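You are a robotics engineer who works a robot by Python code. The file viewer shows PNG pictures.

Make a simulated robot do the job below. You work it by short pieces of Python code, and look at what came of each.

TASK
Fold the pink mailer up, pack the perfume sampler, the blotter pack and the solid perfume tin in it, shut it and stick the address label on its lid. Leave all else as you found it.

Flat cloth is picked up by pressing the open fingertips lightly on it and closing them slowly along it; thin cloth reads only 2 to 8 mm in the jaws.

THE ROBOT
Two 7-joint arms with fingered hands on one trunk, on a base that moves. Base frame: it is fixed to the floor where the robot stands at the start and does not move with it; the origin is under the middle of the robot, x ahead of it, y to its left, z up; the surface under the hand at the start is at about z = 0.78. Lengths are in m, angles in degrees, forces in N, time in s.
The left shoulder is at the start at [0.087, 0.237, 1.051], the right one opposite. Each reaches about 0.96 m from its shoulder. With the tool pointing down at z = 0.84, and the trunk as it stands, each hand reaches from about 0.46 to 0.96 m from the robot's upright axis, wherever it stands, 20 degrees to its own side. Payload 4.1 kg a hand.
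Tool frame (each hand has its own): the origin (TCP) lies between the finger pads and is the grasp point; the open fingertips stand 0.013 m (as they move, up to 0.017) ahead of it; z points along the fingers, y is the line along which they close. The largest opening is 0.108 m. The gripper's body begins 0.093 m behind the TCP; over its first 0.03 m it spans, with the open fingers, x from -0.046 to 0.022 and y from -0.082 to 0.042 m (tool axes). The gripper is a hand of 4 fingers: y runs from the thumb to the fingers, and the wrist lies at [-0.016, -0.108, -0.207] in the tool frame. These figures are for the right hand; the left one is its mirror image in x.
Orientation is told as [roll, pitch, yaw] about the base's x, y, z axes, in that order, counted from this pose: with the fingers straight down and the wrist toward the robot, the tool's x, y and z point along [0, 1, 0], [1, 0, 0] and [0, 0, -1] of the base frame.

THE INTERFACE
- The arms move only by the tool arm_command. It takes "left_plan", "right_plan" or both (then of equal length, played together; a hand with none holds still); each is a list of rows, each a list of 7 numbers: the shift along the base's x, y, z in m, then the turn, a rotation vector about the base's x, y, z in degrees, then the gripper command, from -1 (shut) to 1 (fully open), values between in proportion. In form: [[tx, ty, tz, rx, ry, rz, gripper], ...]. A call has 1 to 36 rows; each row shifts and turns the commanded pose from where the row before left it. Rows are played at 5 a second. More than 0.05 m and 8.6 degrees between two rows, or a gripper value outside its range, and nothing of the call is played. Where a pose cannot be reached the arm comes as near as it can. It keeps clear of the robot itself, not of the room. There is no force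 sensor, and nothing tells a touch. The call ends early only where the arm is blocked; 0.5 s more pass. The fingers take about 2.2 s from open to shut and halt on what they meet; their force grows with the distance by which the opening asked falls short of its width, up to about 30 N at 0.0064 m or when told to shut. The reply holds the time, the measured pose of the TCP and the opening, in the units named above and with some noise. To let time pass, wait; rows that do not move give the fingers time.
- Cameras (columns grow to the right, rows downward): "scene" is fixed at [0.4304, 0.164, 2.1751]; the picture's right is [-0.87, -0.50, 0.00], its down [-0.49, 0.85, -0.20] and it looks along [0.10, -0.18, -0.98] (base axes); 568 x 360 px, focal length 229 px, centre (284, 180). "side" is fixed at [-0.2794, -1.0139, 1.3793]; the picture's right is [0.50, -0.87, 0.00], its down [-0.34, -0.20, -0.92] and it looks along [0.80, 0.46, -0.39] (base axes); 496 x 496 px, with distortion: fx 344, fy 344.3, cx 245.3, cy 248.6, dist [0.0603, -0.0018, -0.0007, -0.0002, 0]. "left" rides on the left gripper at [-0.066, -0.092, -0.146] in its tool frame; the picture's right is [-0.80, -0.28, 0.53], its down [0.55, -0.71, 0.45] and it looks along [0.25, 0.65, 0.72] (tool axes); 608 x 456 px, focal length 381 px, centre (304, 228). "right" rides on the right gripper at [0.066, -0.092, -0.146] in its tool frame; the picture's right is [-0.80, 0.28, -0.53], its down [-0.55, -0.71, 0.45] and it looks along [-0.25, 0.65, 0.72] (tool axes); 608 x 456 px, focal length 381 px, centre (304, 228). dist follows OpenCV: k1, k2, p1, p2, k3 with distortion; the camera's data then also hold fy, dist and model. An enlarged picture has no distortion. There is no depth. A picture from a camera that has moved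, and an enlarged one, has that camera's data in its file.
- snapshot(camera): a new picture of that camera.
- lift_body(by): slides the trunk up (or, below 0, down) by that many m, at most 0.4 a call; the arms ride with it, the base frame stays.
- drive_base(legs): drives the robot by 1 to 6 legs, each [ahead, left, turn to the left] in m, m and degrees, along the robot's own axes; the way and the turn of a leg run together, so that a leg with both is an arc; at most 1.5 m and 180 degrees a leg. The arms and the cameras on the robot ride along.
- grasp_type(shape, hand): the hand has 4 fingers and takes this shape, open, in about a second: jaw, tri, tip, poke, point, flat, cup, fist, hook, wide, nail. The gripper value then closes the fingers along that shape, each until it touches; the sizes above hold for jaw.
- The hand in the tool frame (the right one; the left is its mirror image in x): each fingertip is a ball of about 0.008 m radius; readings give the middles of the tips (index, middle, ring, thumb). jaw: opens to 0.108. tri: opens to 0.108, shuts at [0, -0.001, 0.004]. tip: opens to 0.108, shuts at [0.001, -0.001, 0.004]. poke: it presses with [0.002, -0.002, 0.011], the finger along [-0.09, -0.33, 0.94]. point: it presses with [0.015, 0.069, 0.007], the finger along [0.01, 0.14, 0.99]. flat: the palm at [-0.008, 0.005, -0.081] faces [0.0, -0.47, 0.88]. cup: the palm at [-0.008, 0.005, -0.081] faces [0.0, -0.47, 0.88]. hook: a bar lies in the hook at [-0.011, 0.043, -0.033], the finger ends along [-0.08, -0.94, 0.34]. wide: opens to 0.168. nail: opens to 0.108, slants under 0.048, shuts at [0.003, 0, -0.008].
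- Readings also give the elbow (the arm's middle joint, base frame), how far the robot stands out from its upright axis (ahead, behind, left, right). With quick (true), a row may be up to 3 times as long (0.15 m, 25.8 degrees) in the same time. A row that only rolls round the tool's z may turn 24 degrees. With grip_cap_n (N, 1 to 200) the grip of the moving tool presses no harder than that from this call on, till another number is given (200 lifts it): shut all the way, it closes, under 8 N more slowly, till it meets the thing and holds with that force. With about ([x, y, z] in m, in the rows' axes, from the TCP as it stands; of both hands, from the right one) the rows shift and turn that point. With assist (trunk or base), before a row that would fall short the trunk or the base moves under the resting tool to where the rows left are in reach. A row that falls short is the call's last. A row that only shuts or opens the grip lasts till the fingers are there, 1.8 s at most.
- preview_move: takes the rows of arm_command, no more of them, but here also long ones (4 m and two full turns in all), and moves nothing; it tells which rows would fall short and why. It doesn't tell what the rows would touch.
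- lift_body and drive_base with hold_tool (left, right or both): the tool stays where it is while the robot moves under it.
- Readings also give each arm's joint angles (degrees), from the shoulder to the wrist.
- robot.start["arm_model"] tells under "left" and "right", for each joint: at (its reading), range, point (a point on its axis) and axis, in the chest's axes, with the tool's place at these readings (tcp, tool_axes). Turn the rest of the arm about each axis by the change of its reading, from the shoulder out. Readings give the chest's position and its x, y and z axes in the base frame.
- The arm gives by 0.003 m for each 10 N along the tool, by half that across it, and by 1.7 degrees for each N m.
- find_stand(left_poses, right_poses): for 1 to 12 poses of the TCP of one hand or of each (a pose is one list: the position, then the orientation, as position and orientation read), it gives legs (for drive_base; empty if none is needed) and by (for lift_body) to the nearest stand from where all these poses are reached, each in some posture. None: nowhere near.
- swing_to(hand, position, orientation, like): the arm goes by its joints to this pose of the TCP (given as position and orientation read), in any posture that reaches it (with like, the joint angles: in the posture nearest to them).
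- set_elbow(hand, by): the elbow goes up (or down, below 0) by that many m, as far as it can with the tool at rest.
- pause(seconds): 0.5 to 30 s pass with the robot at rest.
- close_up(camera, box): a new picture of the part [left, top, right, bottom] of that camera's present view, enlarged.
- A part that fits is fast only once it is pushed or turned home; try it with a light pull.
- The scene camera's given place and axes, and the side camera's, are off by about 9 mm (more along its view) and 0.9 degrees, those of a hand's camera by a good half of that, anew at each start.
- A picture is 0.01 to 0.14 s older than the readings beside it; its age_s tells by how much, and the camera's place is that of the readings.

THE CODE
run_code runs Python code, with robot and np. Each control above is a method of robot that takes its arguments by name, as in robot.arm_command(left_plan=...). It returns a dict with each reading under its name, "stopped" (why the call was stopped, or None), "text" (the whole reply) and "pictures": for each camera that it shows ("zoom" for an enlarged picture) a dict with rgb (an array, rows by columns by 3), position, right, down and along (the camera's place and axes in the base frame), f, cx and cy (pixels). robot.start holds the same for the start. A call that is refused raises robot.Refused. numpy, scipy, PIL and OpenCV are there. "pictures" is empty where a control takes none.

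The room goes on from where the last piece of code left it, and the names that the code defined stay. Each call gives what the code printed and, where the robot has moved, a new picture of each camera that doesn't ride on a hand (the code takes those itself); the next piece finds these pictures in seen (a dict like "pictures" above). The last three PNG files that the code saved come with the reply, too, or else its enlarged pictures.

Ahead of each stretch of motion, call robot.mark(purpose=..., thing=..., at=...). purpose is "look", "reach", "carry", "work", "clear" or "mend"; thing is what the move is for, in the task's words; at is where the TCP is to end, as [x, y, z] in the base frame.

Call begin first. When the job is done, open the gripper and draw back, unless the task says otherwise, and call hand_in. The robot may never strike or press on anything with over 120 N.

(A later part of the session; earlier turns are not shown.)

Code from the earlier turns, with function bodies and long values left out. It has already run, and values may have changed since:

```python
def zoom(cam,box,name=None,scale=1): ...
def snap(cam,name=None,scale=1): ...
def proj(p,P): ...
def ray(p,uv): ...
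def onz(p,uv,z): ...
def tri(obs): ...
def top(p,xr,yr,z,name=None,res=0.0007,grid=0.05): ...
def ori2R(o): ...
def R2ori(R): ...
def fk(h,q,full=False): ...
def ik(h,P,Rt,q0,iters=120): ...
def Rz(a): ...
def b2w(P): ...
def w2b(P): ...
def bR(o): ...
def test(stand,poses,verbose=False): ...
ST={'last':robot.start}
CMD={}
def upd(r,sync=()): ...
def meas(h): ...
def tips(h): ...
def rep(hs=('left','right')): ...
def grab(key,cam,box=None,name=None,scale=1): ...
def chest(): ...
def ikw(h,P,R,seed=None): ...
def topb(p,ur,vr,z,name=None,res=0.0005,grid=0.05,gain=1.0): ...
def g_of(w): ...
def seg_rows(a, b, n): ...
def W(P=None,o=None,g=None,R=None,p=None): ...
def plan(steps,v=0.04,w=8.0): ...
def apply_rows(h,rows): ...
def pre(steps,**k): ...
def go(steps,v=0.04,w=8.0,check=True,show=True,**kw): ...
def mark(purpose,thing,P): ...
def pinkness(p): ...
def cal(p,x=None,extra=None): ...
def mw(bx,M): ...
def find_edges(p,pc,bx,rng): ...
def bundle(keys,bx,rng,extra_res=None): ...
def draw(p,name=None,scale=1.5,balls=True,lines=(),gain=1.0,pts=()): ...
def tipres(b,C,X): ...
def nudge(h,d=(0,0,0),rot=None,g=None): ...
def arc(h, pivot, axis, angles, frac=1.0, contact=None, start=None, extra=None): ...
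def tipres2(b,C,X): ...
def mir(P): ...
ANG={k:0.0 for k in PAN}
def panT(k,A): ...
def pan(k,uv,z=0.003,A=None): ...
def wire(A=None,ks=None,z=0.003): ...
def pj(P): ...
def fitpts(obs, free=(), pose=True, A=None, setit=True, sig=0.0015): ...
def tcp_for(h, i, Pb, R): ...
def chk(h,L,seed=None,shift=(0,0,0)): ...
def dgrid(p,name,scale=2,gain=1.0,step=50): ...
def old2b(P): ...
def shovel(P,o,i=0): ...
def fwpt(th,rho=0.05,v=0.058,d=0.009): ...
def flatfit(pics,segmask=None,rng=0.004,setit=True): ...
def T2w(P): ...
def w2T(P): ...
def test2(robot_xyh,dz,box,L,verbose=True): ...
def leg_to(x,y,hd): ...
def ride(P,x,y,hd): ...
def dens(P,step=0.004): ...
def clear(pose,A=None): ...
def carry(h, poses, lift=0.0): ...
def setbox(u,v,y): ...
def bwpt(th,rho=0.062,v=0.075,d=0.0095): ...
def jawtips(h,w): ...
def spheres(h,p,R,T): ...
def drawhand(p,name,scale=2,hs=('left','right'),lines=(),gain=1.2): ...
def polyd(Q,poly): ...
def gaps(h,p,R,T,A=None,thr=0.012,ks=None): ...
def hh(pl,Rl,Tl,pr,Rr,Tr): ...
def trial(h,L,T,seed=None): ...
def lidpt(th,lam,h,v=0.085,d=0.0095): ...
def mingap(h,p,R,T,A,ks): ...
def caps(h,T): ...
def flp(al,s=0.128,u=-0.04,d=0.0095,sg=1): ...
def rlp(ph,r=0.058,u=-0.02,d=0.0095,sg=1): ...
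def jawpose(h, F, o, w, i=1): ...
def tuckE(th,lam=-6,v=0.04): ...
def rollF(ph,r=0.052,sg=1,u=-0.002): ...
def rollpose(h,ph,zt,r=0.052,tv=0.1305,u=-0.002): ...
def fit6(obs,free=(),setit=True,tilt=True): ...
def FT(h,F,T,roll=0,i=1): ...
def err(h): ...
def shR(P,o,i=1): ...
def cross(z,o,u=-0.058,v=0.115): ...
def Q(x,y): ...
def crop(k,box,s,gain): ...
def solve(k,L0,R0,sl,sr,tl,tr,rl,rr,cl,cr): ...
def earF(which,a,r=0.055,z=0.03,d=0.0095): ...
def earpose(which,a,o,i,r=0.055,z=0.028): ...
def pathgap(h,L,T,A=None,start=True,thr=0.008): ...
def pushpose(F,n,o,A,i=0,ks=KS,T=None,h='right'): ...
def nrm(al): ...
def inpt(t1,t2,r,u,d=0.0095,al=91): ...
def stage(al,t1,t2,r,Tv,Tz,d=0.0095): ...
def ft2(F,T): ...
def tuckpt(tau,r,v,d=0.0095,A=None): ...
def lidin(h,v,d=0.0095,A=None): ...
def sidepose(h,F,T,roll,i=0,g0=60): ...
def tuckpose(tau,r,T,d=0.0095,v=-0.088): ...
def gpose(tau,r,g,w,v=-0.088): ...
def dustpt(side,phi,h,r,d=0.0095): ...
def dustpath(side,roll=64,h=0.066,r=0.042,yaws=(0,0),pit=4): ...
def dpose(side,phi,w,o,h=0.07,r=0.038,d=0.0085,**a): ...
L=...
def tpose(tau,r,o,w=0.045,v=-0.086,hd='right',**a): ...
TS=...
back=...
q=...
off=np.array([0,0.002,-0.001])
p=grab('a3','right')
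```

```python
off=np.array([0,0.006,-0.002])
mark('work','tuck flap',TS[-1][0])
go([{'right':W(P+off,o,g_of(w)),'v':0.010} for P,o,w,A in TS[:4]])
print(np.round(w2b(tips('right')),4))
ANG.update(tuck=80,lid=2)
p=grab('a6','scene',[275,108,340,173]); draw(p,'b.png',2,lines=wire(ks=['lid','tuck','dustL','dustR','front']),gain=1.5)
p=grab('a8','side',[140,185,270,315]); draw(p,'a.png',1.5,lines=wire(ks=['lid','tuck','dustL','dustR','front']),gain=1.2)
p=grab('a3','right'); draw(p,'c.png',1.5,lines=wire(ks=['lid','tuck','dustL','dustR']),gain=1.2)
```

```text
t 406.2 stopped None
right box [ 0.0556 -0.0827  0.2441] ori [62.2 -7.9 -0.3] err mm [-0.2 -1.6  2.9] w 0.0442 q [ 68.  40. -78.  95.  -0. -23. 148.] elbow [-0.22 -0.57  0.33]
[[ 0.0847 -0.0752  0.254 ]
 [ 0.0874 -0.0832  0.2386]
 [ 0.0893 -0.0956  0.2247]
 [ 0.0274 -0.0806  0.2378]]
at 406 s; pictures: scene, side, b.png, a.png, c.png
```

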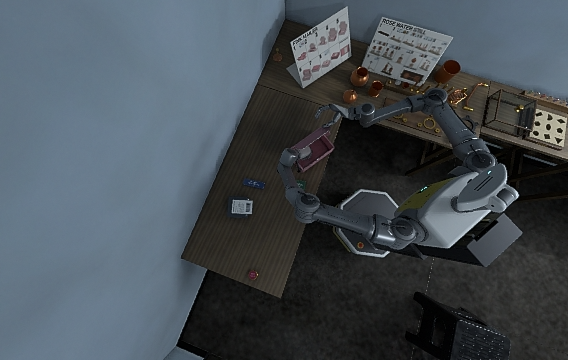

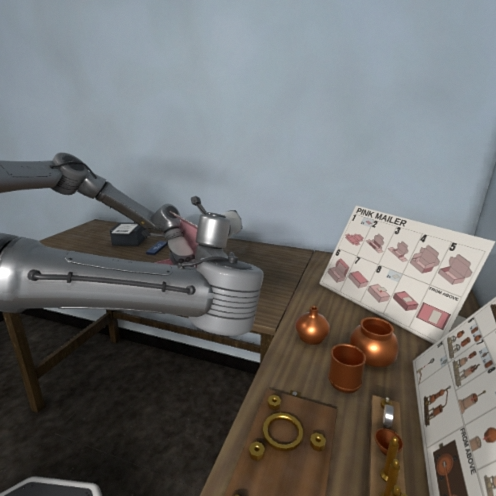

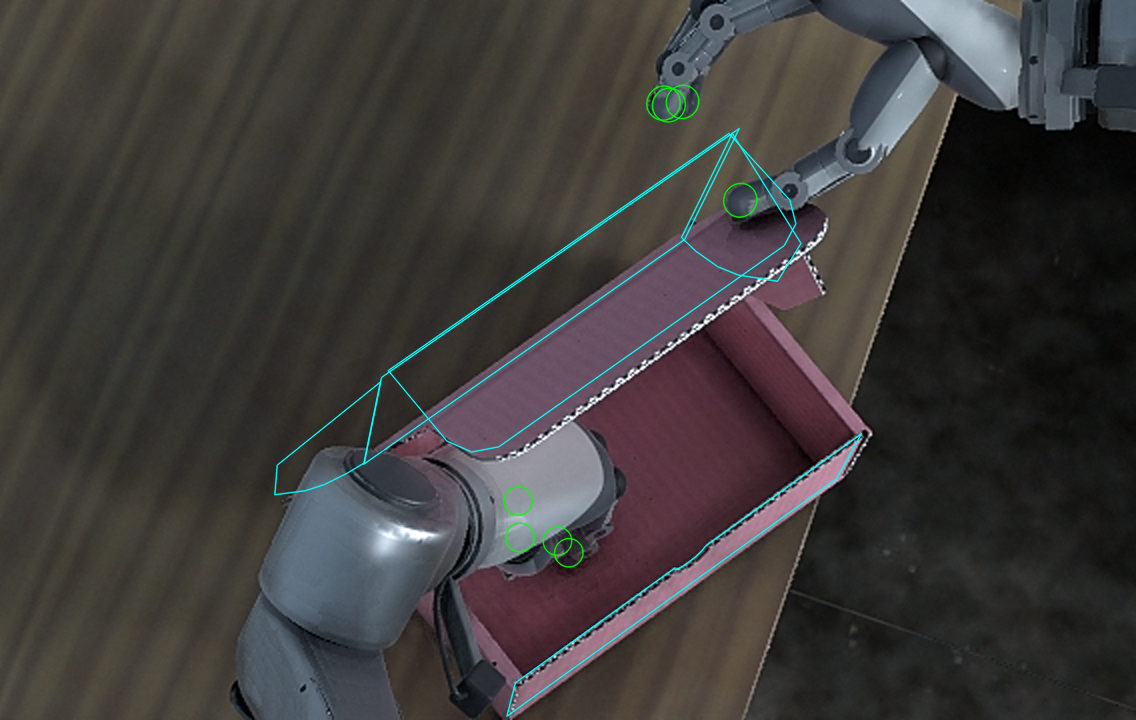

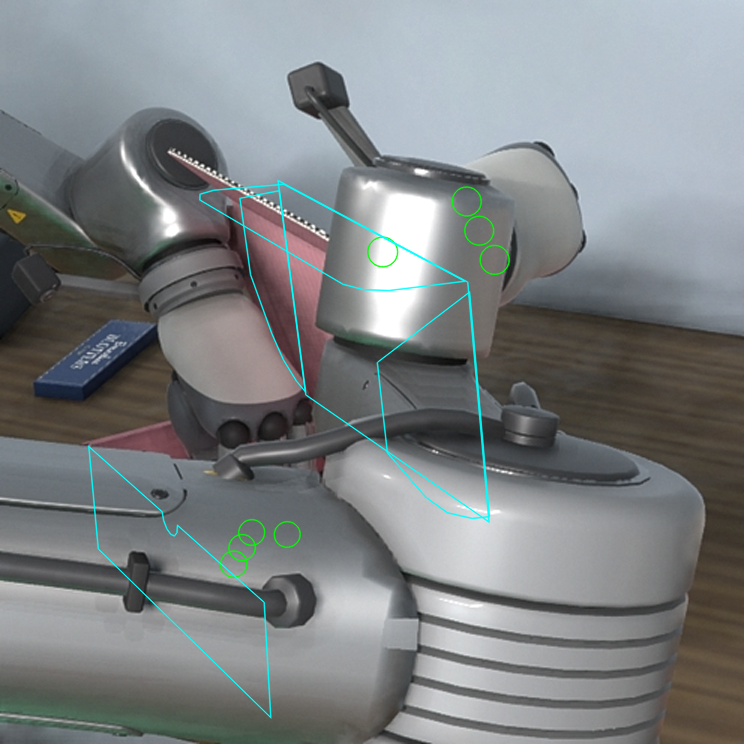

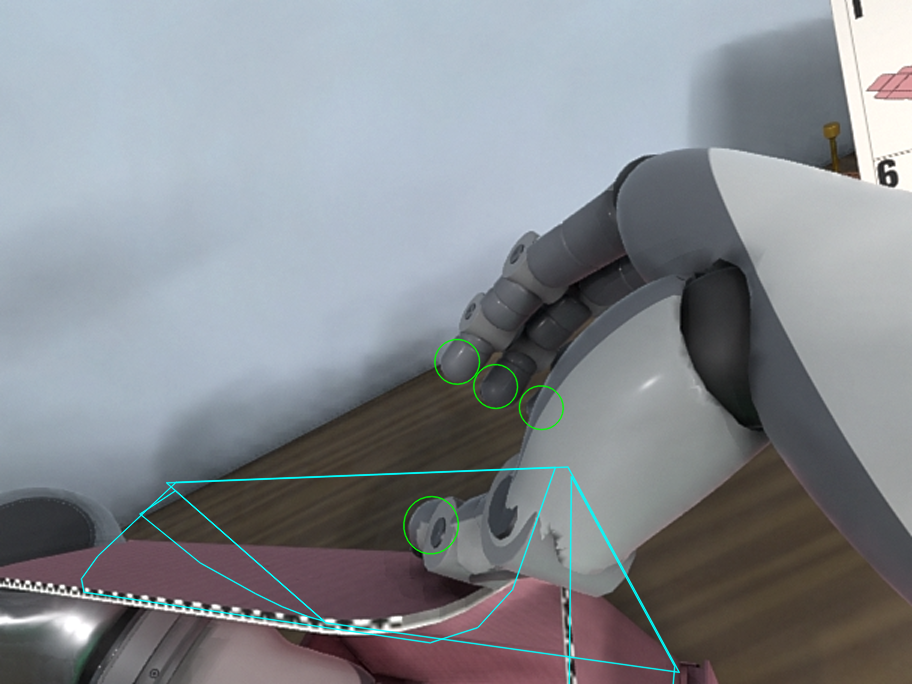

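```python
def tpinch(tau,r=0.044,v=-0.080,roll=70,hd='right',**a):
    A={**ANG,'back':92,'lid':0,**a,'tuck':tau}; return tuckpt(tau,r,v,0.0,A),[roll,-(tau+A['back']-90+A['lid']),0],A
ANG.update(tuck=20,lid=0,back=92)
Pp,op,_=tpinch(20)
for tau in (20,40,60,75,88):
    P,o,A=tpinch(tau); print(tau,np.round(P,3),o,gaps('right',b2w(P),bR(o),jawtips('right',0.004),A))
mvv=[([0.075,-0.092,0.268],[62,-9,0],0.045),([0.09,-0.128,0.283],[65,-14,0],0.045),(Pp+[-0.003,-0.055,0.008],op,0.042)]
print(pathgap('right',mvv[1:]+[(Pp,op)],jawtips('right',0.042),start=False))
mark('mend','tuck flap',mvv[-1][0])
go([{'right':W(P,o,g_of(w)),'v':0.02} for P,o,w in mvv])
p=grab('a6','scene',[275,108,340,173]); draw(p,'b.png',2,lines=wire(ks=['lid','tuck','dustL','dustR','front']),gain=1.5)
p=grab('a8','side',[140,185,270,315]); draw(p,'a.png',1.5,lines=wire(ks=['lid','tuck','dustL','dustR','front']),gain=1.2)
p=grab('a3','right'); draw(p,'c.png',1.5,lines=wire(ks=['lid','tuck','dustL','dustR']),gain=1.2)
```

```text
20 [ 0.052 -0.08   0.263] [70, -22, 0] {'lid': 'f2 11', 'tuck': 'f0 0'}
40 [ 0.039 -0.08   0.255] [70, -42, 0] {'lid': 'f2 11', 'tuck': 'f0 0'}
60 [ 0.03  -0.08   0.243] [70, -62, 0] {'lid': 'f2 11', 'tuck': 'f0 0'}
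75 [ 0.026 -0.08   0.232] [70, -77, 0] {'lid': 'f2 11', 'tuck': 'f0 0', 'dustR': 'th -3'}
88 [ 0.025 -0.08   0.222] [70, -90, 0] {'lid': 'f2 11', 'tuck': 'f0 0', 'dustR': 'th -14'}
{}
t 408.4 stopped None
right box [ 0.0495 -0.137   0.2725] ori [ 69.9 -22.2   0. ] err mm [ 0.1 -2.   1.3] w 0.0423 q [ 49.  38. -57.  95. -16. -11. 138.] elbow [-0.28 -0.6   0.23]
at 408 s; pictures: scene, side, b.png, a.png, c.png
```

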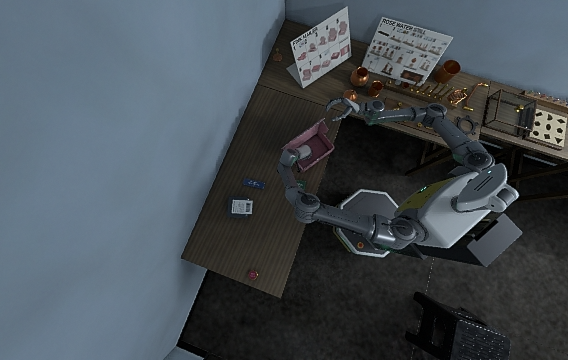

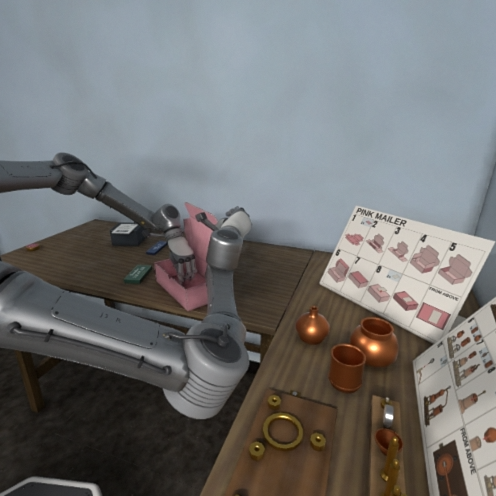

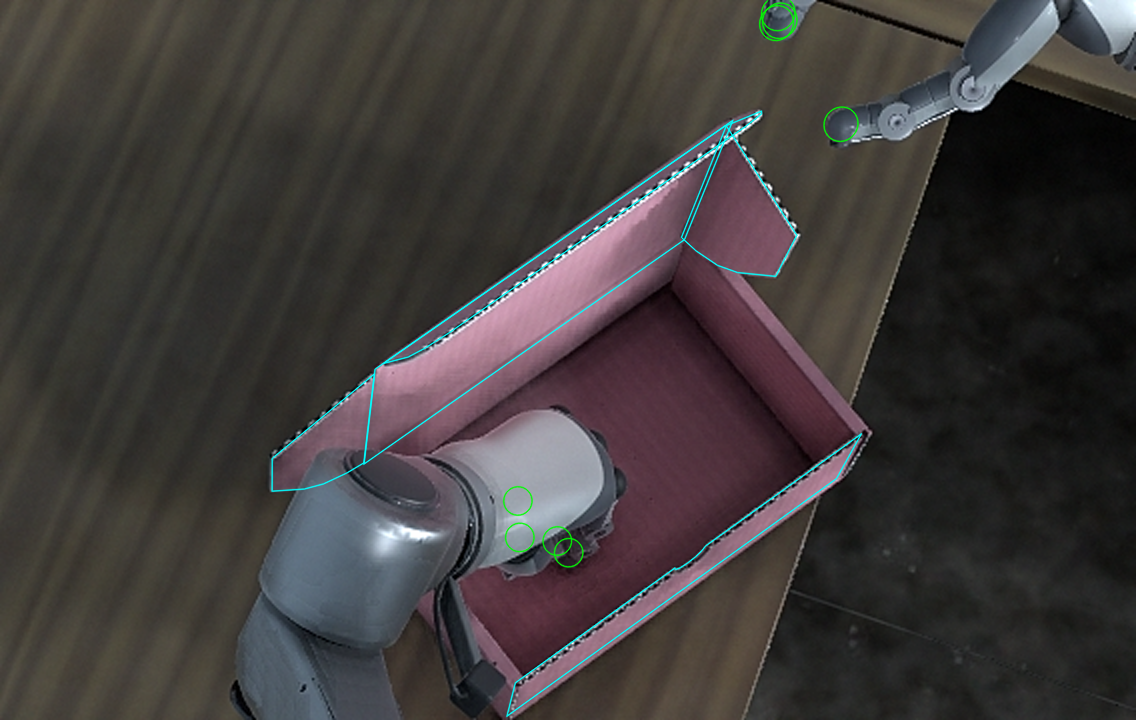

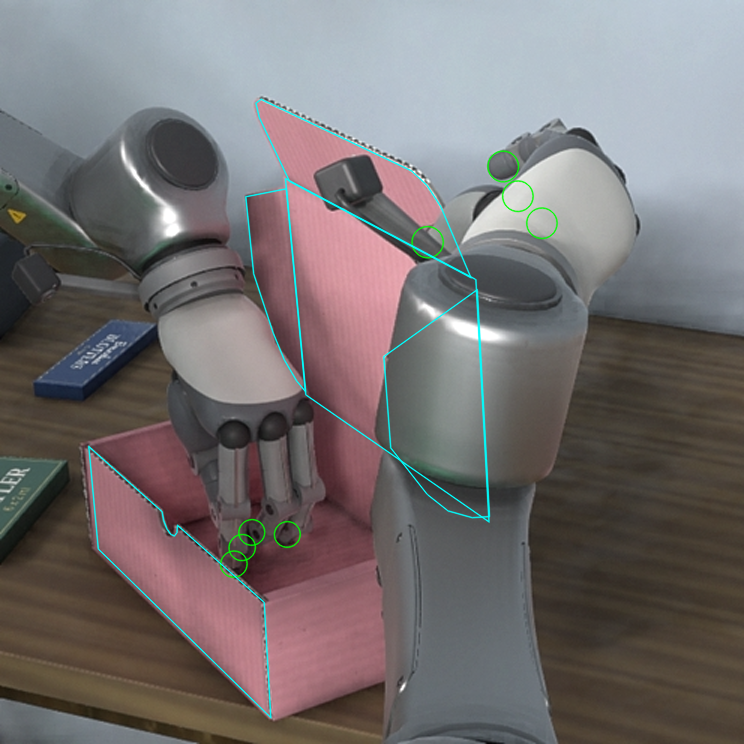

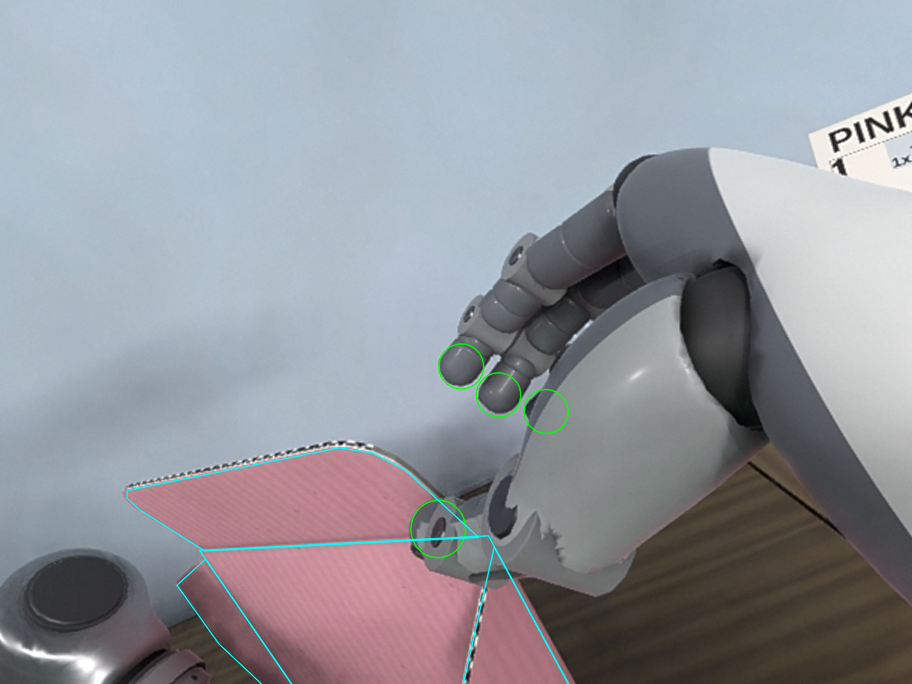

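```python
for roll in (55,45):
    q=ST['last']['right_joint angles']
    for tau in (20,50,75,88):
        P,o,A=tpinch(tau,r=0.049,v=-0.082,roll=roll); q,ep,er,mg=ikw('right',b2w(P),bR(o),q); c,Rc=chest(); el=w2b(Rc@fk('right',q,True)[2][3]+c)
        print(tau,np.round(P,3),o,np.round(q).astype(int),'mg %d'%mg,'!!' if ep>0.002 or er>1 else '',np.round(el,2),gaps('right',b2w(P),bR(o),jawtips('right',0.004),A),hh(*meas('left'),ST['last']['left_fingertips'],b2w(P),bR(o),jawtips('right',0.004)))
    print(pre([{'right':W(*tpinch(t,r=0.049,v=-0.082,roll=roll)[:2])} for t in (20,40,60,75,88)]))
```

```text
20 [ 0.051 -0.082  0.268] [55, -22, 0] [ 48  23 -46 101  13 -41  90] mg 43  [-0.27 -0.51  0.19] {'tuck': 'f0 0'} palm-th 168
50 [ 0.03  -0.082  0.253] [55, -52, 0] [ 32  11 -37  94 -19 -13  77] mg 34  [-0.35 -0.46  0.1 ] {'tuck': 'f0 0'} palm-th 152
75 [ 0.021 -0.082  0.233] [55, -77, 0] [ 26   3 -31  85  -8  16  40] mg 25  [-0.39 -0.42  0.07] {'tuck': 'f0 0', 'dustR': 'th 6'} palm-th 136
88 [ 0.02  -0.082  0.222] [55, -90, 0] [ 30   8 -38  80  11  31  18] mg 31  [-0.37 -0.44  0.09] {'tuck': 'f0 0', 'dustR': 'th -5'} palm-th 129
12 rows; every row is in reach
True
20 [ 0.051 -0.082  0.268] [45, -22, 0] [ 53  25 -51 103  12 -51  92] mg 41  [-0.25 -0.51  0.22] {'tuck': 'f0 0'} palm-th 168
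50 [ 0.03  -0.082  0.253] [45, -52, 0] [ 34  13 -42  97 -29 -26  85] mg 35  [-0.34 -0.47  0.11] {'tuck': 'f0 0'} palm-th 152
75 [ 0.021 -0.082  0.233] [45, -77, 0] [ 21  -5 -26  88 -16  10  34] mg 17  [-0.43 -0.37  0.06] {'tuck': 'f0 0', 'dustR': 'th 11'} palm-th 136
88 [ 0.02  -0.082  0.222] [45, -90, 0] [ 25   3 -35  86  16  24   2] mg 25  [-0.4  -0.42  0.07] {'tuck': 'f0 0', 'dustR': 'th 1'} palm-th 129
14 rows; every row is in reach
True
at 408 s; pictures: scene, side
```

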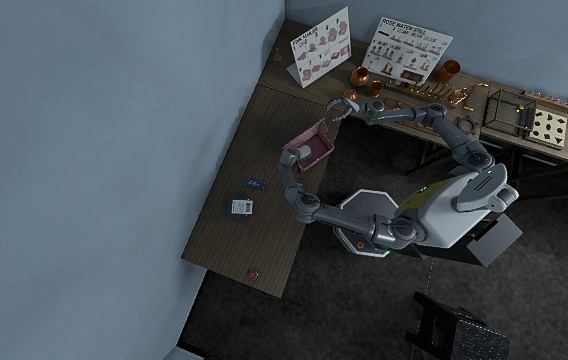

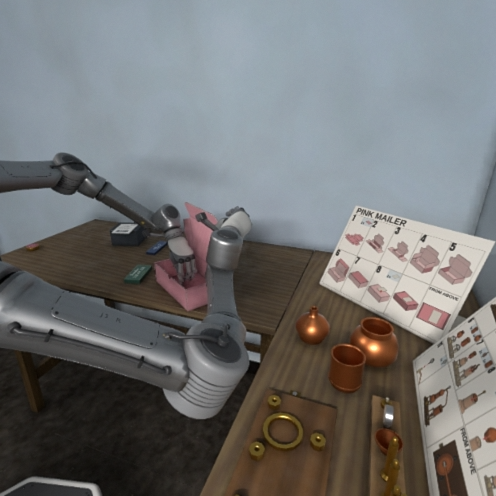

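```python
off=np.array([0,0.002,-0.001])
TP=[tpinch(t,r=0.048,v=-0.081,roll=48) for t in (19,35,50,65,78,86)]
mark('reach','tuck flap',TP[0][0])
go([{'right':W(TP[0][0]+[-0.002,-0.025,0.010],[58,-21,0],g_of(0.036))},{'right':W(TP[0][0]+off,TP[0][1],g_of(0.024)),'n':2},{'right':{'g':-1},'n':3}],grip_cap_n=25)
print(np.round(w2b(tips('right')),4))
mark('work','tuck flap',TP[3][0])
go([{'right':W(P+off,o),'w':6} for P,o,A in TP[1:4]])
print(np.round(w2b(tips('right')),4))
ANG.update(tuck=65)
p=grab('a6','scene',[275,108,340,173]); draw(p,'b.png',2,lines=wire(ks=['lid','tuck','dustL','dustR','front']),gain=1.5)
p=grab('a8','side',[140,185,270,315]); draw(p,'a.png',1.5,lines=wire(ks=['lid','tuck','dustL','dustR','front']),gain=1.2)
p=grab('a3','right'); draw(p,'c.png',1.5,lines=wire(ks=['lid','tuck','dustL','dustR']),gain=1.2)
```

```text
t 411.9 stopped None
right box [ 0.0519 -0.0826  0.2679] ori [ 48.2 -21.4  -0.2] err mm [ 0.2 -3.6  1.6] w 0.0049 q [ 73.  40. -81. 101.  -1. -38. 136.] elbow [-0.21 -0.56  0.36]
[[ 0.0575 -0.0747  0.2737]
 [ 0.0626 -0.0858  0.2602]
 [ 0.0655 -0.1005  0.2497]
 [ 0.0416 -0.0795  0.2634]]
t 414.6 stopped None
right box [ 0.0232 -0.0819  0.2431] ori [ 48.7 -67.3  -1. ] err mm [-1.5 -2.9  2.9] w 0.0011 q [ 52.  31. -69.  86. -81. -39. 156.] elbow [-0.26 -0.55  0.22]
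[[ 0.0181 -0.07    0.2523]
 [ 0.0349 -0.087   0.2446]
 [ 0.0435 -0.1005  0.2386]
 [ 0.0216 -0.0797  0.2361]]
at 415 s; pictures: scene, side, b.png, a.png, c.png
```

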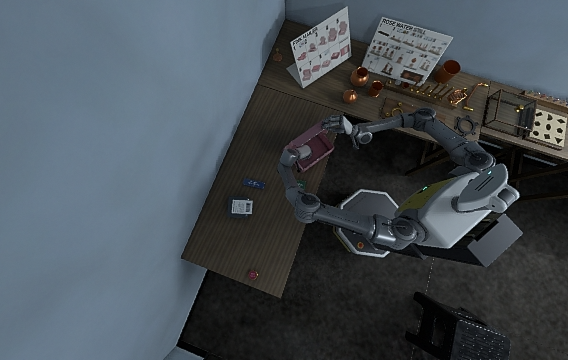

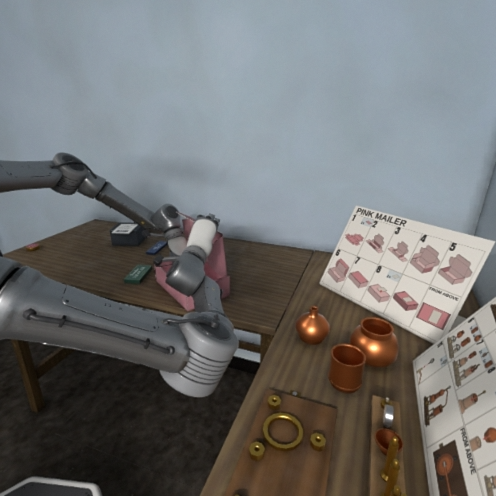

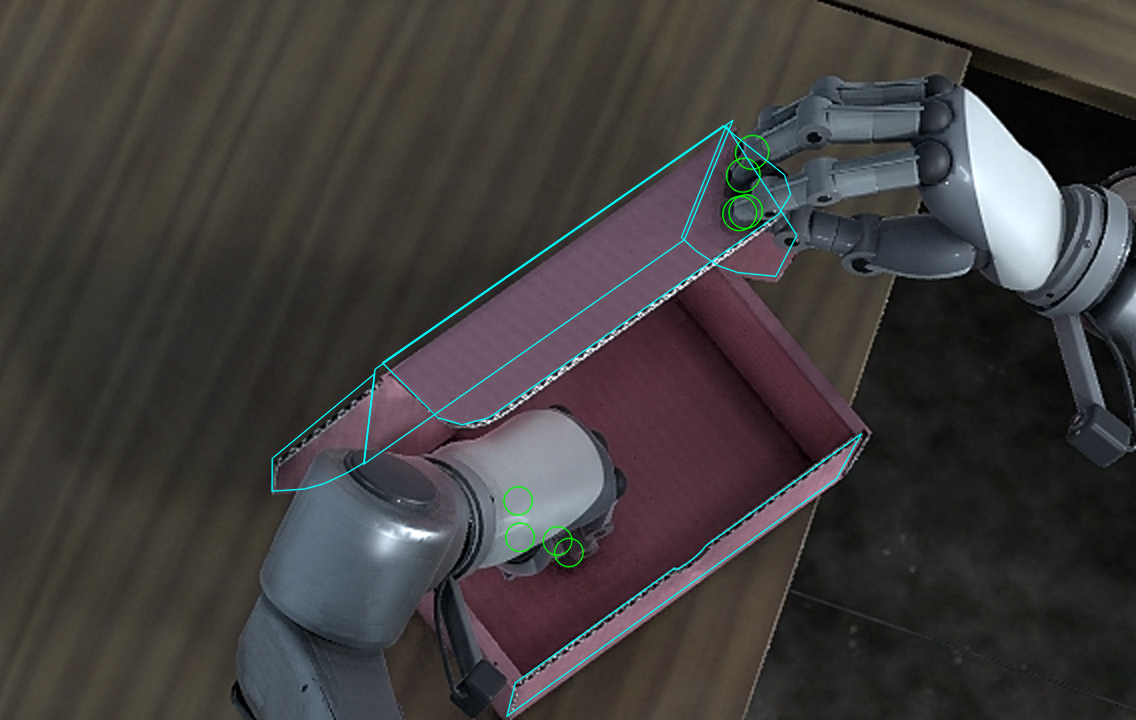

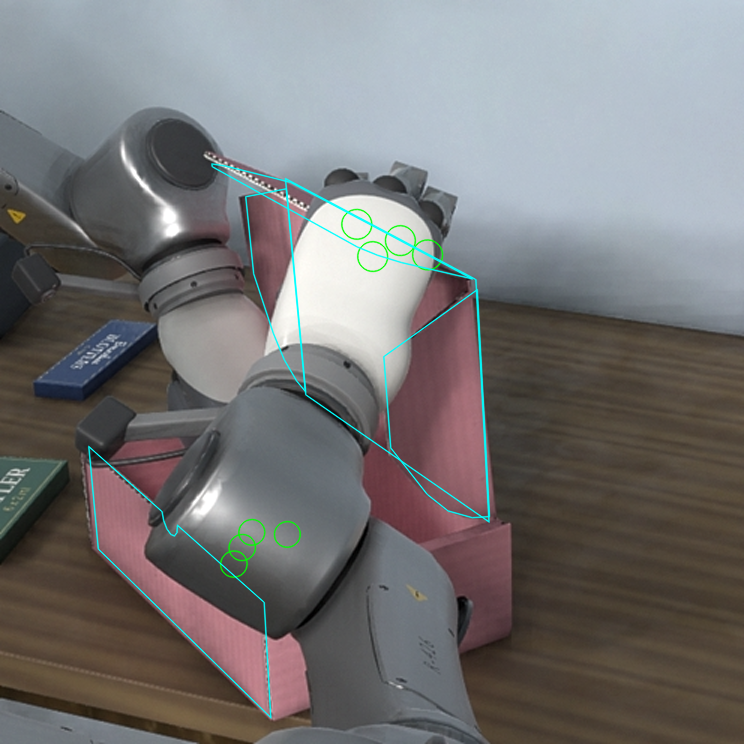

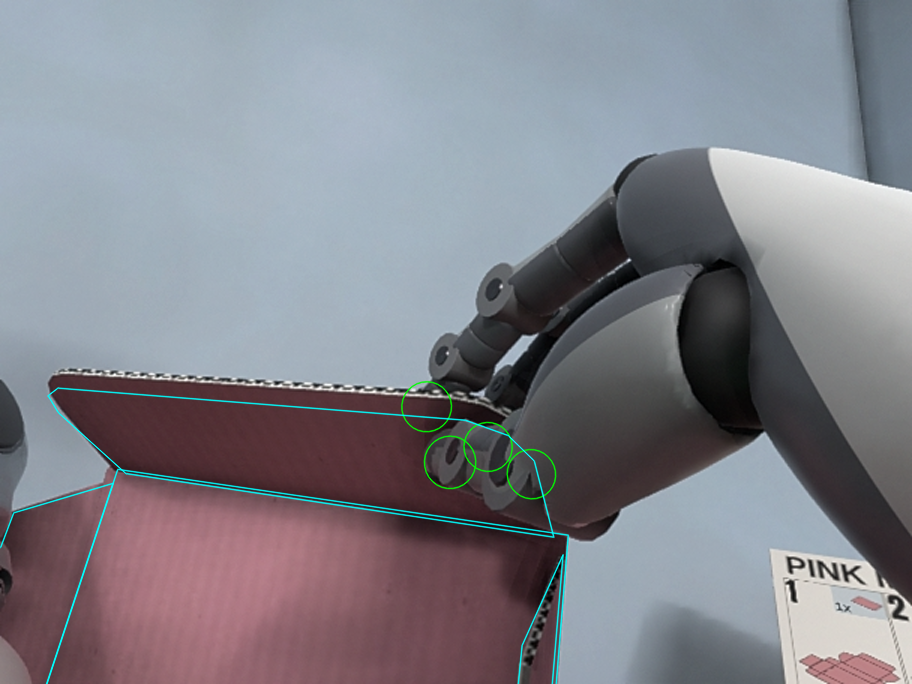

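```python
TP2=[tpinch(t,r=0.046,v=-0.081,roll=48) for t in (80,92)]
off=np.array([0,0.002,-0.002])
mark('work','tuck flap',TP2[-1][0])
go([{'right':W(P+off,[o[0],o[1]+2,0]),'w':6} for P,o,A in TP2])
print(np.round(w2b(tips('right')),4))
ANG.update(tuck=86)
p=grab('a6','scene',[275,108,340,173]); draw(p,'b.png',2,lines=wire(ks=['lid','tuck','dustL','dustR','front']),gain=1.5)
p=grab('a8','side',[140,185,270,315]); draw(p,'a.png',1.5,lines=wire(ks=['lid','tuck','dustL','dustR','front']),gain=1.2)
p=grab('a3','right'); draw(p,'c.png',1.5,lines=wire(ks=['lid','tuck','dustL','dustR']),gain=1.2)
```

```text
t 416.5 stopped None
right box [ 0.0223 -0.0817  0.2206] ori [-131.8  -87.3  179.7] err mm [-0.6 -2.7  3.4] w 0.0011 q [  55.   27.  -75.   68. -110.  -59.  172.] elbow [-0.25 -0.52  0.23]
[[ 0.019  -0.0731  0.227 ]
 [ 0.0326 -0.0859  0.228 ]
 [ 0.0438 -0.0994  0.2286]
 [ 0.0222 -0.0784  0.2153]]
at 417 s; pictures: scene, side, b.png, a.png, c.png
```

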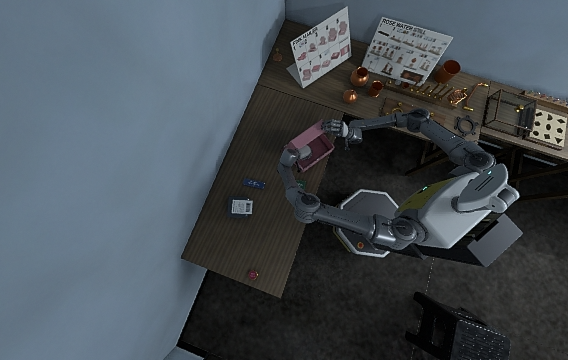

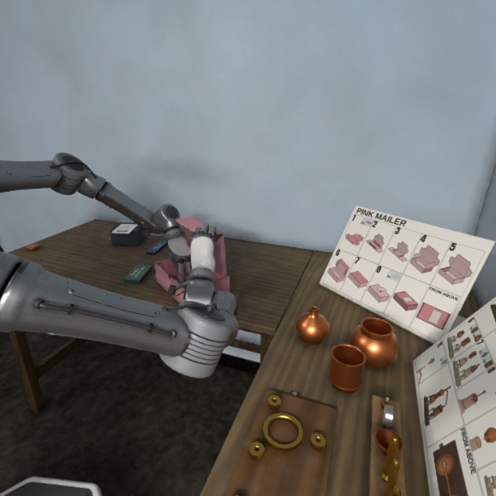

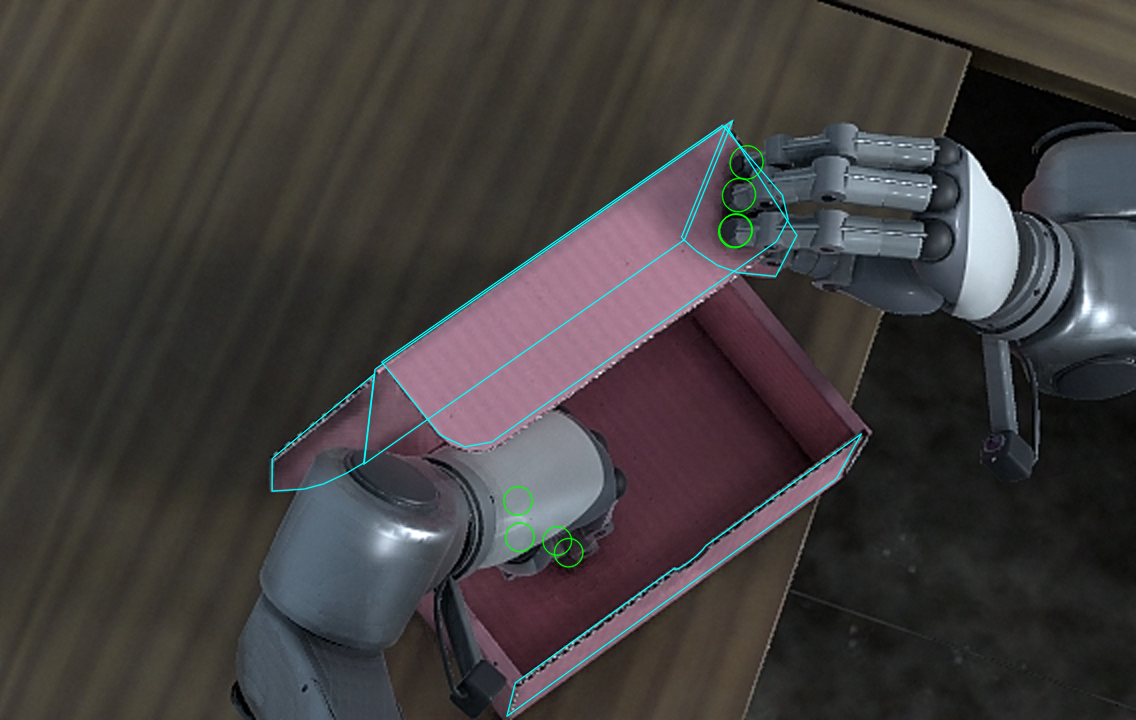

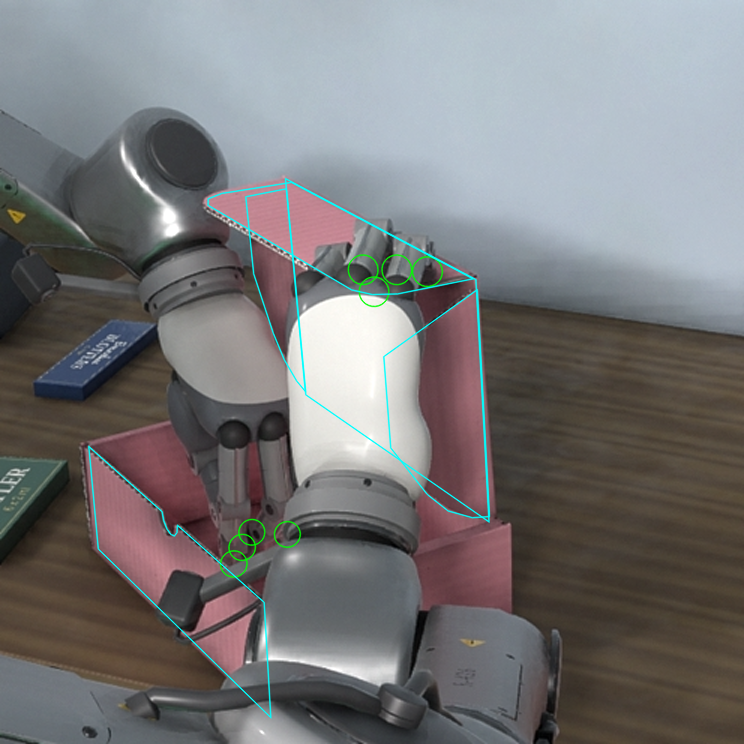

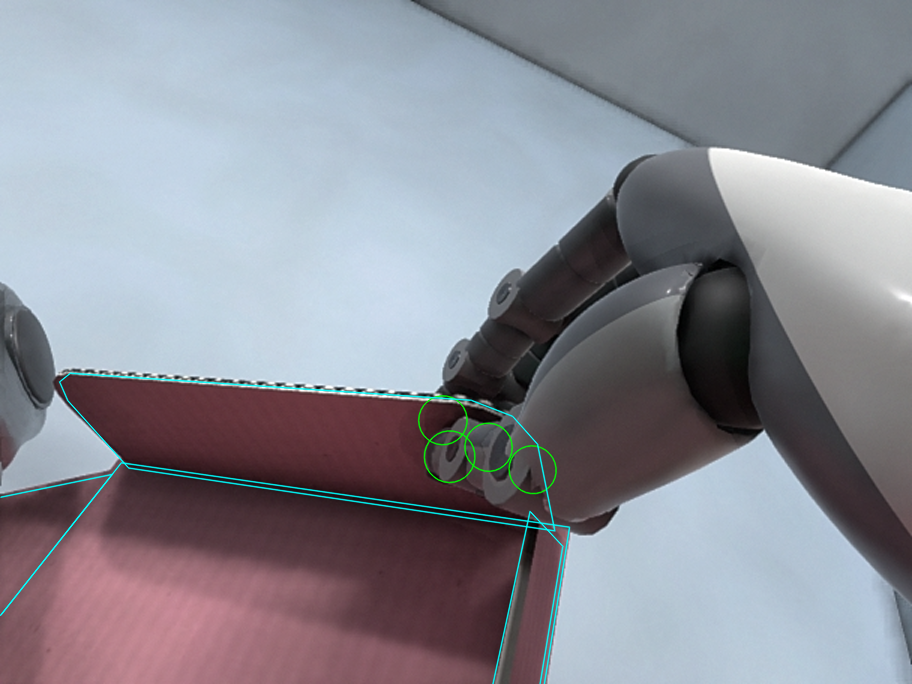

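```python
ANG.update(tuck=44,lid=0,back=92,dustR=88,dustL=0)
# right: unwind a little, open, slide off, go to the floor
Pa,oa,_=tpinch(70,r=0.047,v=-0.083,roll=48)
zt=ori2R(oa)[:,2]
RP=[(Pa,oa,-1),(Pa+[0,0,0.002]-zt*0.004,oa,g_of(0.016)),(Pa-zt*0.045,[48,-66,0],g_of(0.02)),([-0.04,-0.085,0.185],[25,-35,20],-0.9),([-0.022,-0.04,0.11],[3,-6,35],-1),([-0.008,-0.02,0.03],[0,-3.7,35],-1)]
LP=[([-0.012,0.046,0.03],[0,-5,-89],-1),([-0.03,0.066,0.095],[0,-14,-85],-0.8),([-0.03,0.14,0.125],[-15,-16,-62],-0.5),([0.02,0.205,0.14],[-45,-10,-25],g_of(0.045)),([0.105,0.205,0.145],[-60,-6,0],g_of(0.045)),([0.122,0.162,0.14],[-62,-6,0],g_of(0.045))]
for hd,PP in (('right',RP),('left',LP)):
    q=ST['last'][hd+'_joint angles']
    for P,o,g in PP:
        q,ep,er,mg=ikw(hd,b2w(P),bR(o),q)
        print(hd,np.round(P,3),o,np.round(q).astype(int),'mg %d'%mg,'!!' if ep>0.002 or er>1 else '',gaps(hd,b2w(P),bR(o),jawtips(hd,(g+1)*0.054)))
print(pathgap('left',LP[:3],jawtips('left',0.01),thr=0.015),pathgap('left',LP[2:],jawtips('left',0.045),start=False,thr=0.015),pathgap('right',RP[2:],jawtips('right',0.005),start=False,thr=0.015))
for (P,o,g),(P2,o2,g2) in zip(RP,LP): print(hh(b2w(P2),bR(o2),jawtips('left',(g2+1)*0.054),b2w(P),bR(o),jawtips('right',(g+1)*0.054)))
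pre([{'right':W(*a),'left':W(*b)} for a,b in zip(RP,LP)])
```

```text
right [ 0.024 -0.083  0.237] [48, -72, 0] [ 53  31 -70  82 -89 -41 163] mg 8  {'tuck': 'f1 -9'}
right [ 0.022 -0.086  0.24 ] [48, -72, 0] [ 52  31 -69  83 -89 -41 162] mg 9  {'tuck': 'f1 -9'}
right [-0.004 -0.116  0.246] [48, -66, 0] [ 37  29 -49  93 -88 -22 150] mg 21  {}
right [-0.04  -0.085  0.185] [25, -35, 20] [ 44  29 -61 112  -6 -46  82] mg 32  {}
right [-0.022 -0.04   0.11 ] [3, -6, 35] [ 67  22 -75  96  34 -61  63] mg 44  {}
right [-0.008 -0.02   0.03 ] [0, -3.7, 35] [ 63  13 -76  82  30 -58  58] mg 36  {}
left [-0.012  0.046  0.03 ] [0, -5, -89] [ 60  52 -80  60 -43  59  86] mg 56  {}
left [-0.03   0.066  0.095] [0, -14, -85] [ 56  61 -73  70 -37  59  87] mg 55  {}
left [-0.03   0.14   0.125] [-15, -16, -62] [ 55  68 -74  67 -26  60  99] mg 54  {}
left [0.02  0.205 0.14 ] [-45, -10, -25] [ 57  64 -86  49  -2  64 121] mg 46  {}
left [0.105 0.205 0.145] [-60, -6, 0] [ 59  59 -94  45  22  51 129] mg 42  {}
left [0.122 0.162 0.14 ] [-62, -6, 0] [ 61  55 -95  46  25  48 128] mg 44  {'dustL': 'th 4'}
{'floor': (-3.0, 'th', 0, 0.17), 'TABLE': (-0.0, 'th', 0, 0.17), 'inL': (6.0, 'th', 1, 0.33), 'spineL': (6.0, 'th', 1, 0.33), 'sideL': (14.0, 'th', 1, 0.33)} {'dustL': (4.0, 'th', 2, 0.83)} {'dustR': (8.0, 'f2', 0, 0.67), 'TABLE': (18.0, 'th', 2, 1.0)}
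palm-th 134
f2-th 133
f0-th 218
f0-f0 256
th-f0 217
th-f0 163
23 rows; every row is in reach
at 417 s; pictures: scene, side
```

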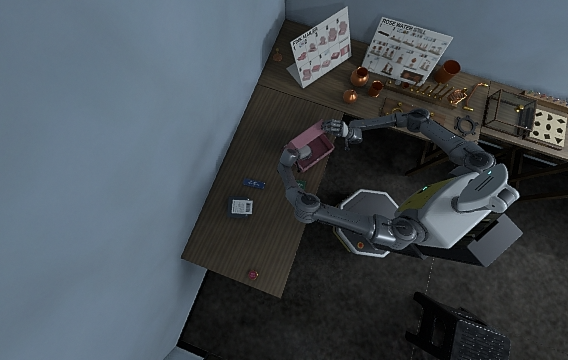

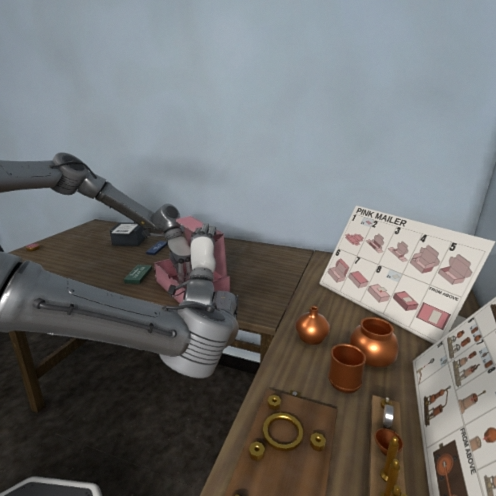

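```python
mark('clear','tuck flap',RP[2][0])
go([{'right':W(*RP[0]),'w':7},{'right':W(*RP[1]),'n':2},{'right':W(*RP[2]),'v':0.015}],grip_cap_n=200,show=False)
p=grab('a8','side',[140,185,270,315]); draw(p,'a.png',1.5,lines=wire(ks=['lid','tuck','dustL','dustR','front']),gain=1.2)
LP[1]=([-0.028,0.054,0.098],[0,-13,-86],-0.9); LP[2]=([-0.03,0.14,0.128],[-15,-16,-62],-0.5)
print(pathgap('left',LP[:3],jawtips('left',0.006),thr=0.015))
mark('reach','left dust flap',LP[4][0])
go([{'left':W(*LP[0]),'right':W([-0.015,-0.112,0.235],[44,-60,4]),'n':2},{'left':W(*LP[1]),'right':W(*RP[3])},{'left':W(*LP[2]),'right':W([-0.03,-0.06,0.145],[12,-18,30],-1)},{'left':W(*LP[3]),'right':W([-0.018,-0.033,0.085],[0,-3.7,35],-1)},{'left':W(*LP[4]),'right':W(*RP[5])}])
p=grab('a6','scene',[275,108,340,173]); draw(p,'b.png',2,lines=wire(ks=['lid','tuck','dustL','dustR','front']),gain=1.5)
p=grab('a2','left'); draw(p,'c.png',1.5,lines=wire(ks=['lid','tuck','dustL','dustR','sideL']),gain=1.2)
```

```text
{'floor': (-3.0, 'th', 0, 0.17), 'TABLE': (-0.0, 'th', 0, 0.17), 'spineL': (12.0, 'th', 1, 0.33), 'inL': (12.0, 'th', 1, 0.33)}
t 423.9 stopped None
left box [0.1035 0.2049 0.1458] ori [-59.9  -6.1  -0.2] err mm [-1.5 -0.1  0.8] w 0.0428 q [  63.   62. -100.   52.   28.   49.  125.] elbow [-0.33  0.32  0.36]
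right box [-0.0072 -0.0225  0.0306] ori [ 0.1 -4.  35.1] err mm [ 0.8 -2.5  0.6] w 0.0001 q [  88.   17. -110.   86.   34.  -39.   94.] elbow [-0.18 -0.4   0.39]
at 426 s; pictures: scene, side, a.png, b.png, c.png
```

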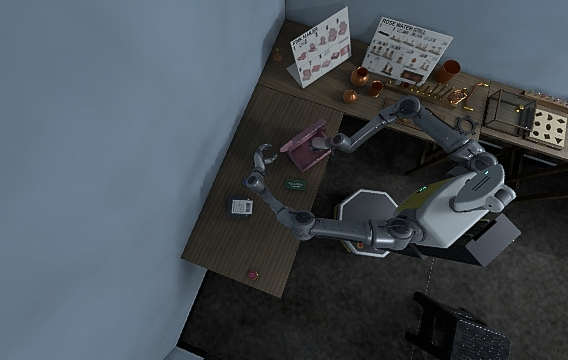

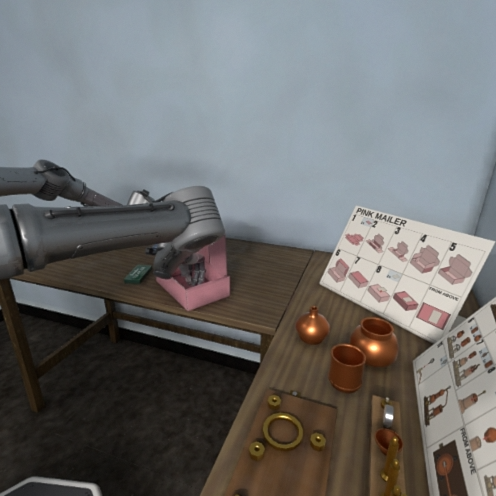

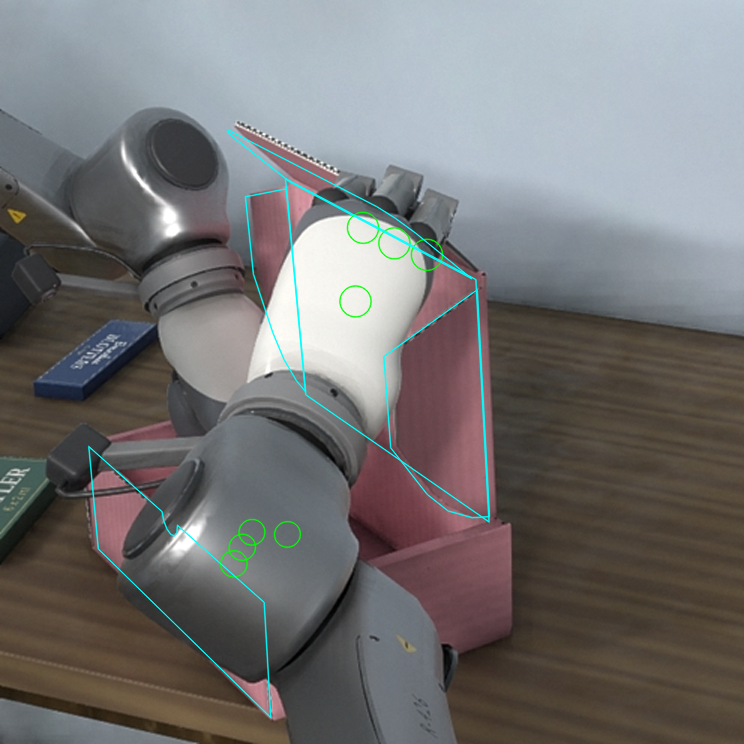

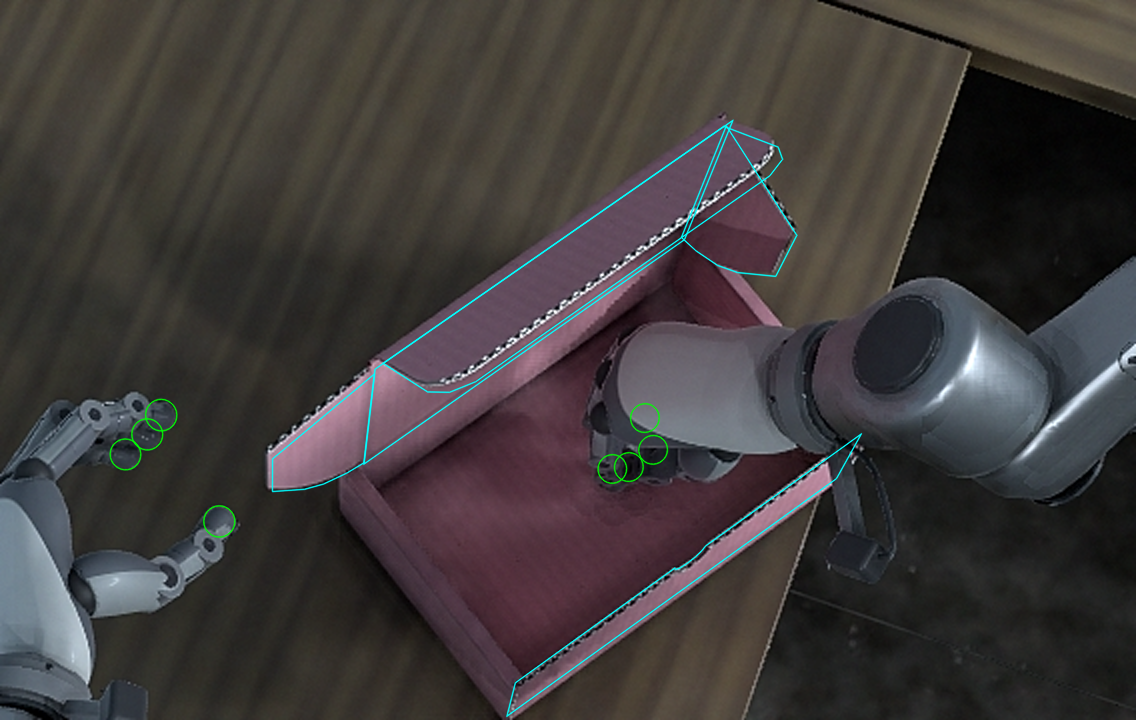

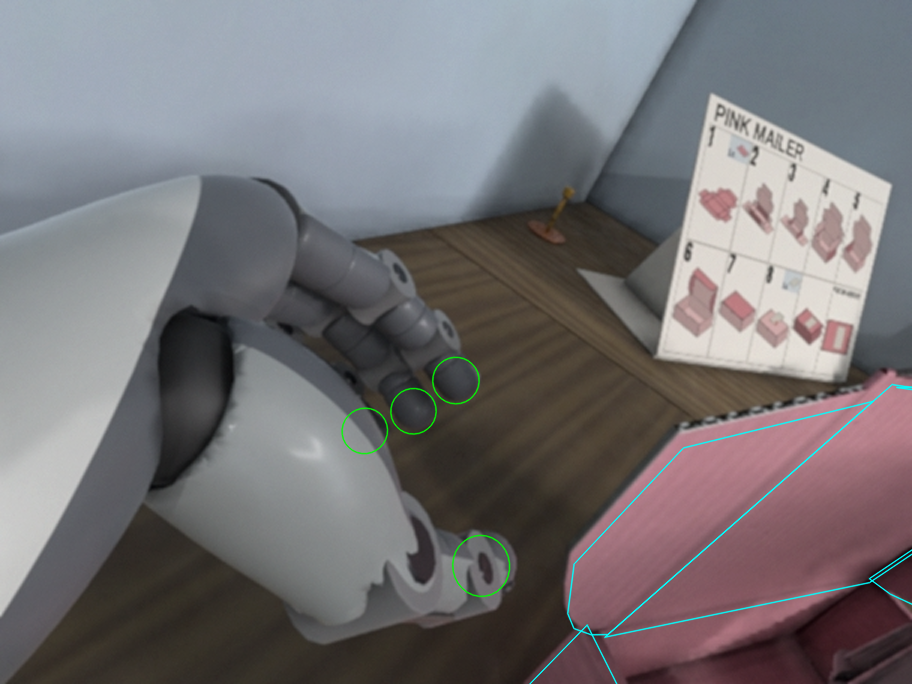

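```python
ANG.update(back=91.3,lid=0,tuck=42)
oL=[-62,-5,0]
def thp(T,w,o=oL): return jawpose('left',T,o,w,3),o,w
appL=[thp([0.102,0.19,0.137],0.045),thp([0.098,0.157,0.135],0.045)]
swL=[(thp([0.075,0.157,0.135],0.045),dict(back=92,lid=4,dustL=6)),(thp([0.052,0.154,0.135],0.047),dict(back=92,lid=9,dustL=22)),(thp([0.041,0.145,0.137],0.05),dict(back=92,lid=8,dustL=46)),(thp([0.038,0.132,0.140],0.05),dict(back=92,lid=5,dustL=70)),(thp([0.039,0.119,0.143],0.05),dict(back=92,lid=2,dustL=92))]
print(pathgap('left',appL,jawtips('left',0.045),thr=0.015))
for (P,o,w),A in swL: print(np.round(P,3),gaps('left',b2w(P),bR(o),jawtips('left',w),A),gaps('right',b2w([-0.008,-0.02,0.016]),CMD['right']['R'],jawtips('right',0),A,thr=0.02,ks=['lid','tuck','dustR','dustL','front']))
mark('reach','left dust flap',appL[1][0])
go([{'left':W(*appL[0][:2]),'right':W([-0.008,-0.02,0.016]),'n':2},{'left':W(*appL[1][:2]),'right':W([-0.008,-0.02,0.0075]),'n':3}],show=False)
mark('work','left dust flap',swL[-1][0][0])
go([{'left':W(P,o,g_of(w)),'v':0.009} for (P,o,w),A in swL]); rep(('right',))
print(np.round(w2b(tips('left')),4))
ANG.update(back=92,lid=2,dustL=92)
p=grab('a6','scene',[275,108,340,173]); draw(p,'b.png',2,lines=wire(ks=['lid','tuck','dustL','dustR','front']),gain=1.5)
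p=grab('a2','left'); draw(p,'c.png',1.5,lines=wire(ks=['lid','tuck','dustL','dustR','sideL']),gain=1.2)
p=grab('a3','right'); draw(p,'a.png',1.5,lines=wire(ks=['lid','tuck','dustL','dustR','sideL']),gain=1.5)
```

```text
{'dustL': (6.0, 'th', 1, 1.0)}
[0.105 0.158 0.141] {'dustL': 'th -2'} {'TABLE': 'th 4'}
[0.083 0.155 0.141] {'dustL': 'th -2'} {'TABLE': 'th 4'}
[0.074 0.146 0.143] {'dustL': 'th 0'} {'TABLE': 'th 4'}
[0.071 0.133 0.146] {'dustL': 'th 1'} {'TABLE': 'th 4'}
[0.072 0.12  0.149] {'dustL': 'th -0'} {'TABLE': 'th 4'}
t 432.1 stopped None
left box [0.0694 0.1211 0.1527] ori [-61.6  -5.   -0.4] err mm [-2.2  1.2  3.3] w 0.0501 q [ 59.  67. -91.  75.  28.  32. 120.] elbow [-0.35  0.35  0.37]
t 432.1 stopped None
right box [-0.0091 -0.0204  0.0158] ori [ 0.3 -4.6 35.3] err mm [-1.1 -0.4  8.3] w 0.0001 q [  85.   16. -110.   83.   31.  -38.   94.] elbow [-0.19 -0.4   0.38]
[[0.102  0.1132 0.1617]
 [0.1031 0.1223 0.1457]
 [0.1053 0.1344 0.1304]
 [0.0374 0.1206 0.1452]]
at 435 s; pictures: scene, side, b.png, c.png, a.png
```

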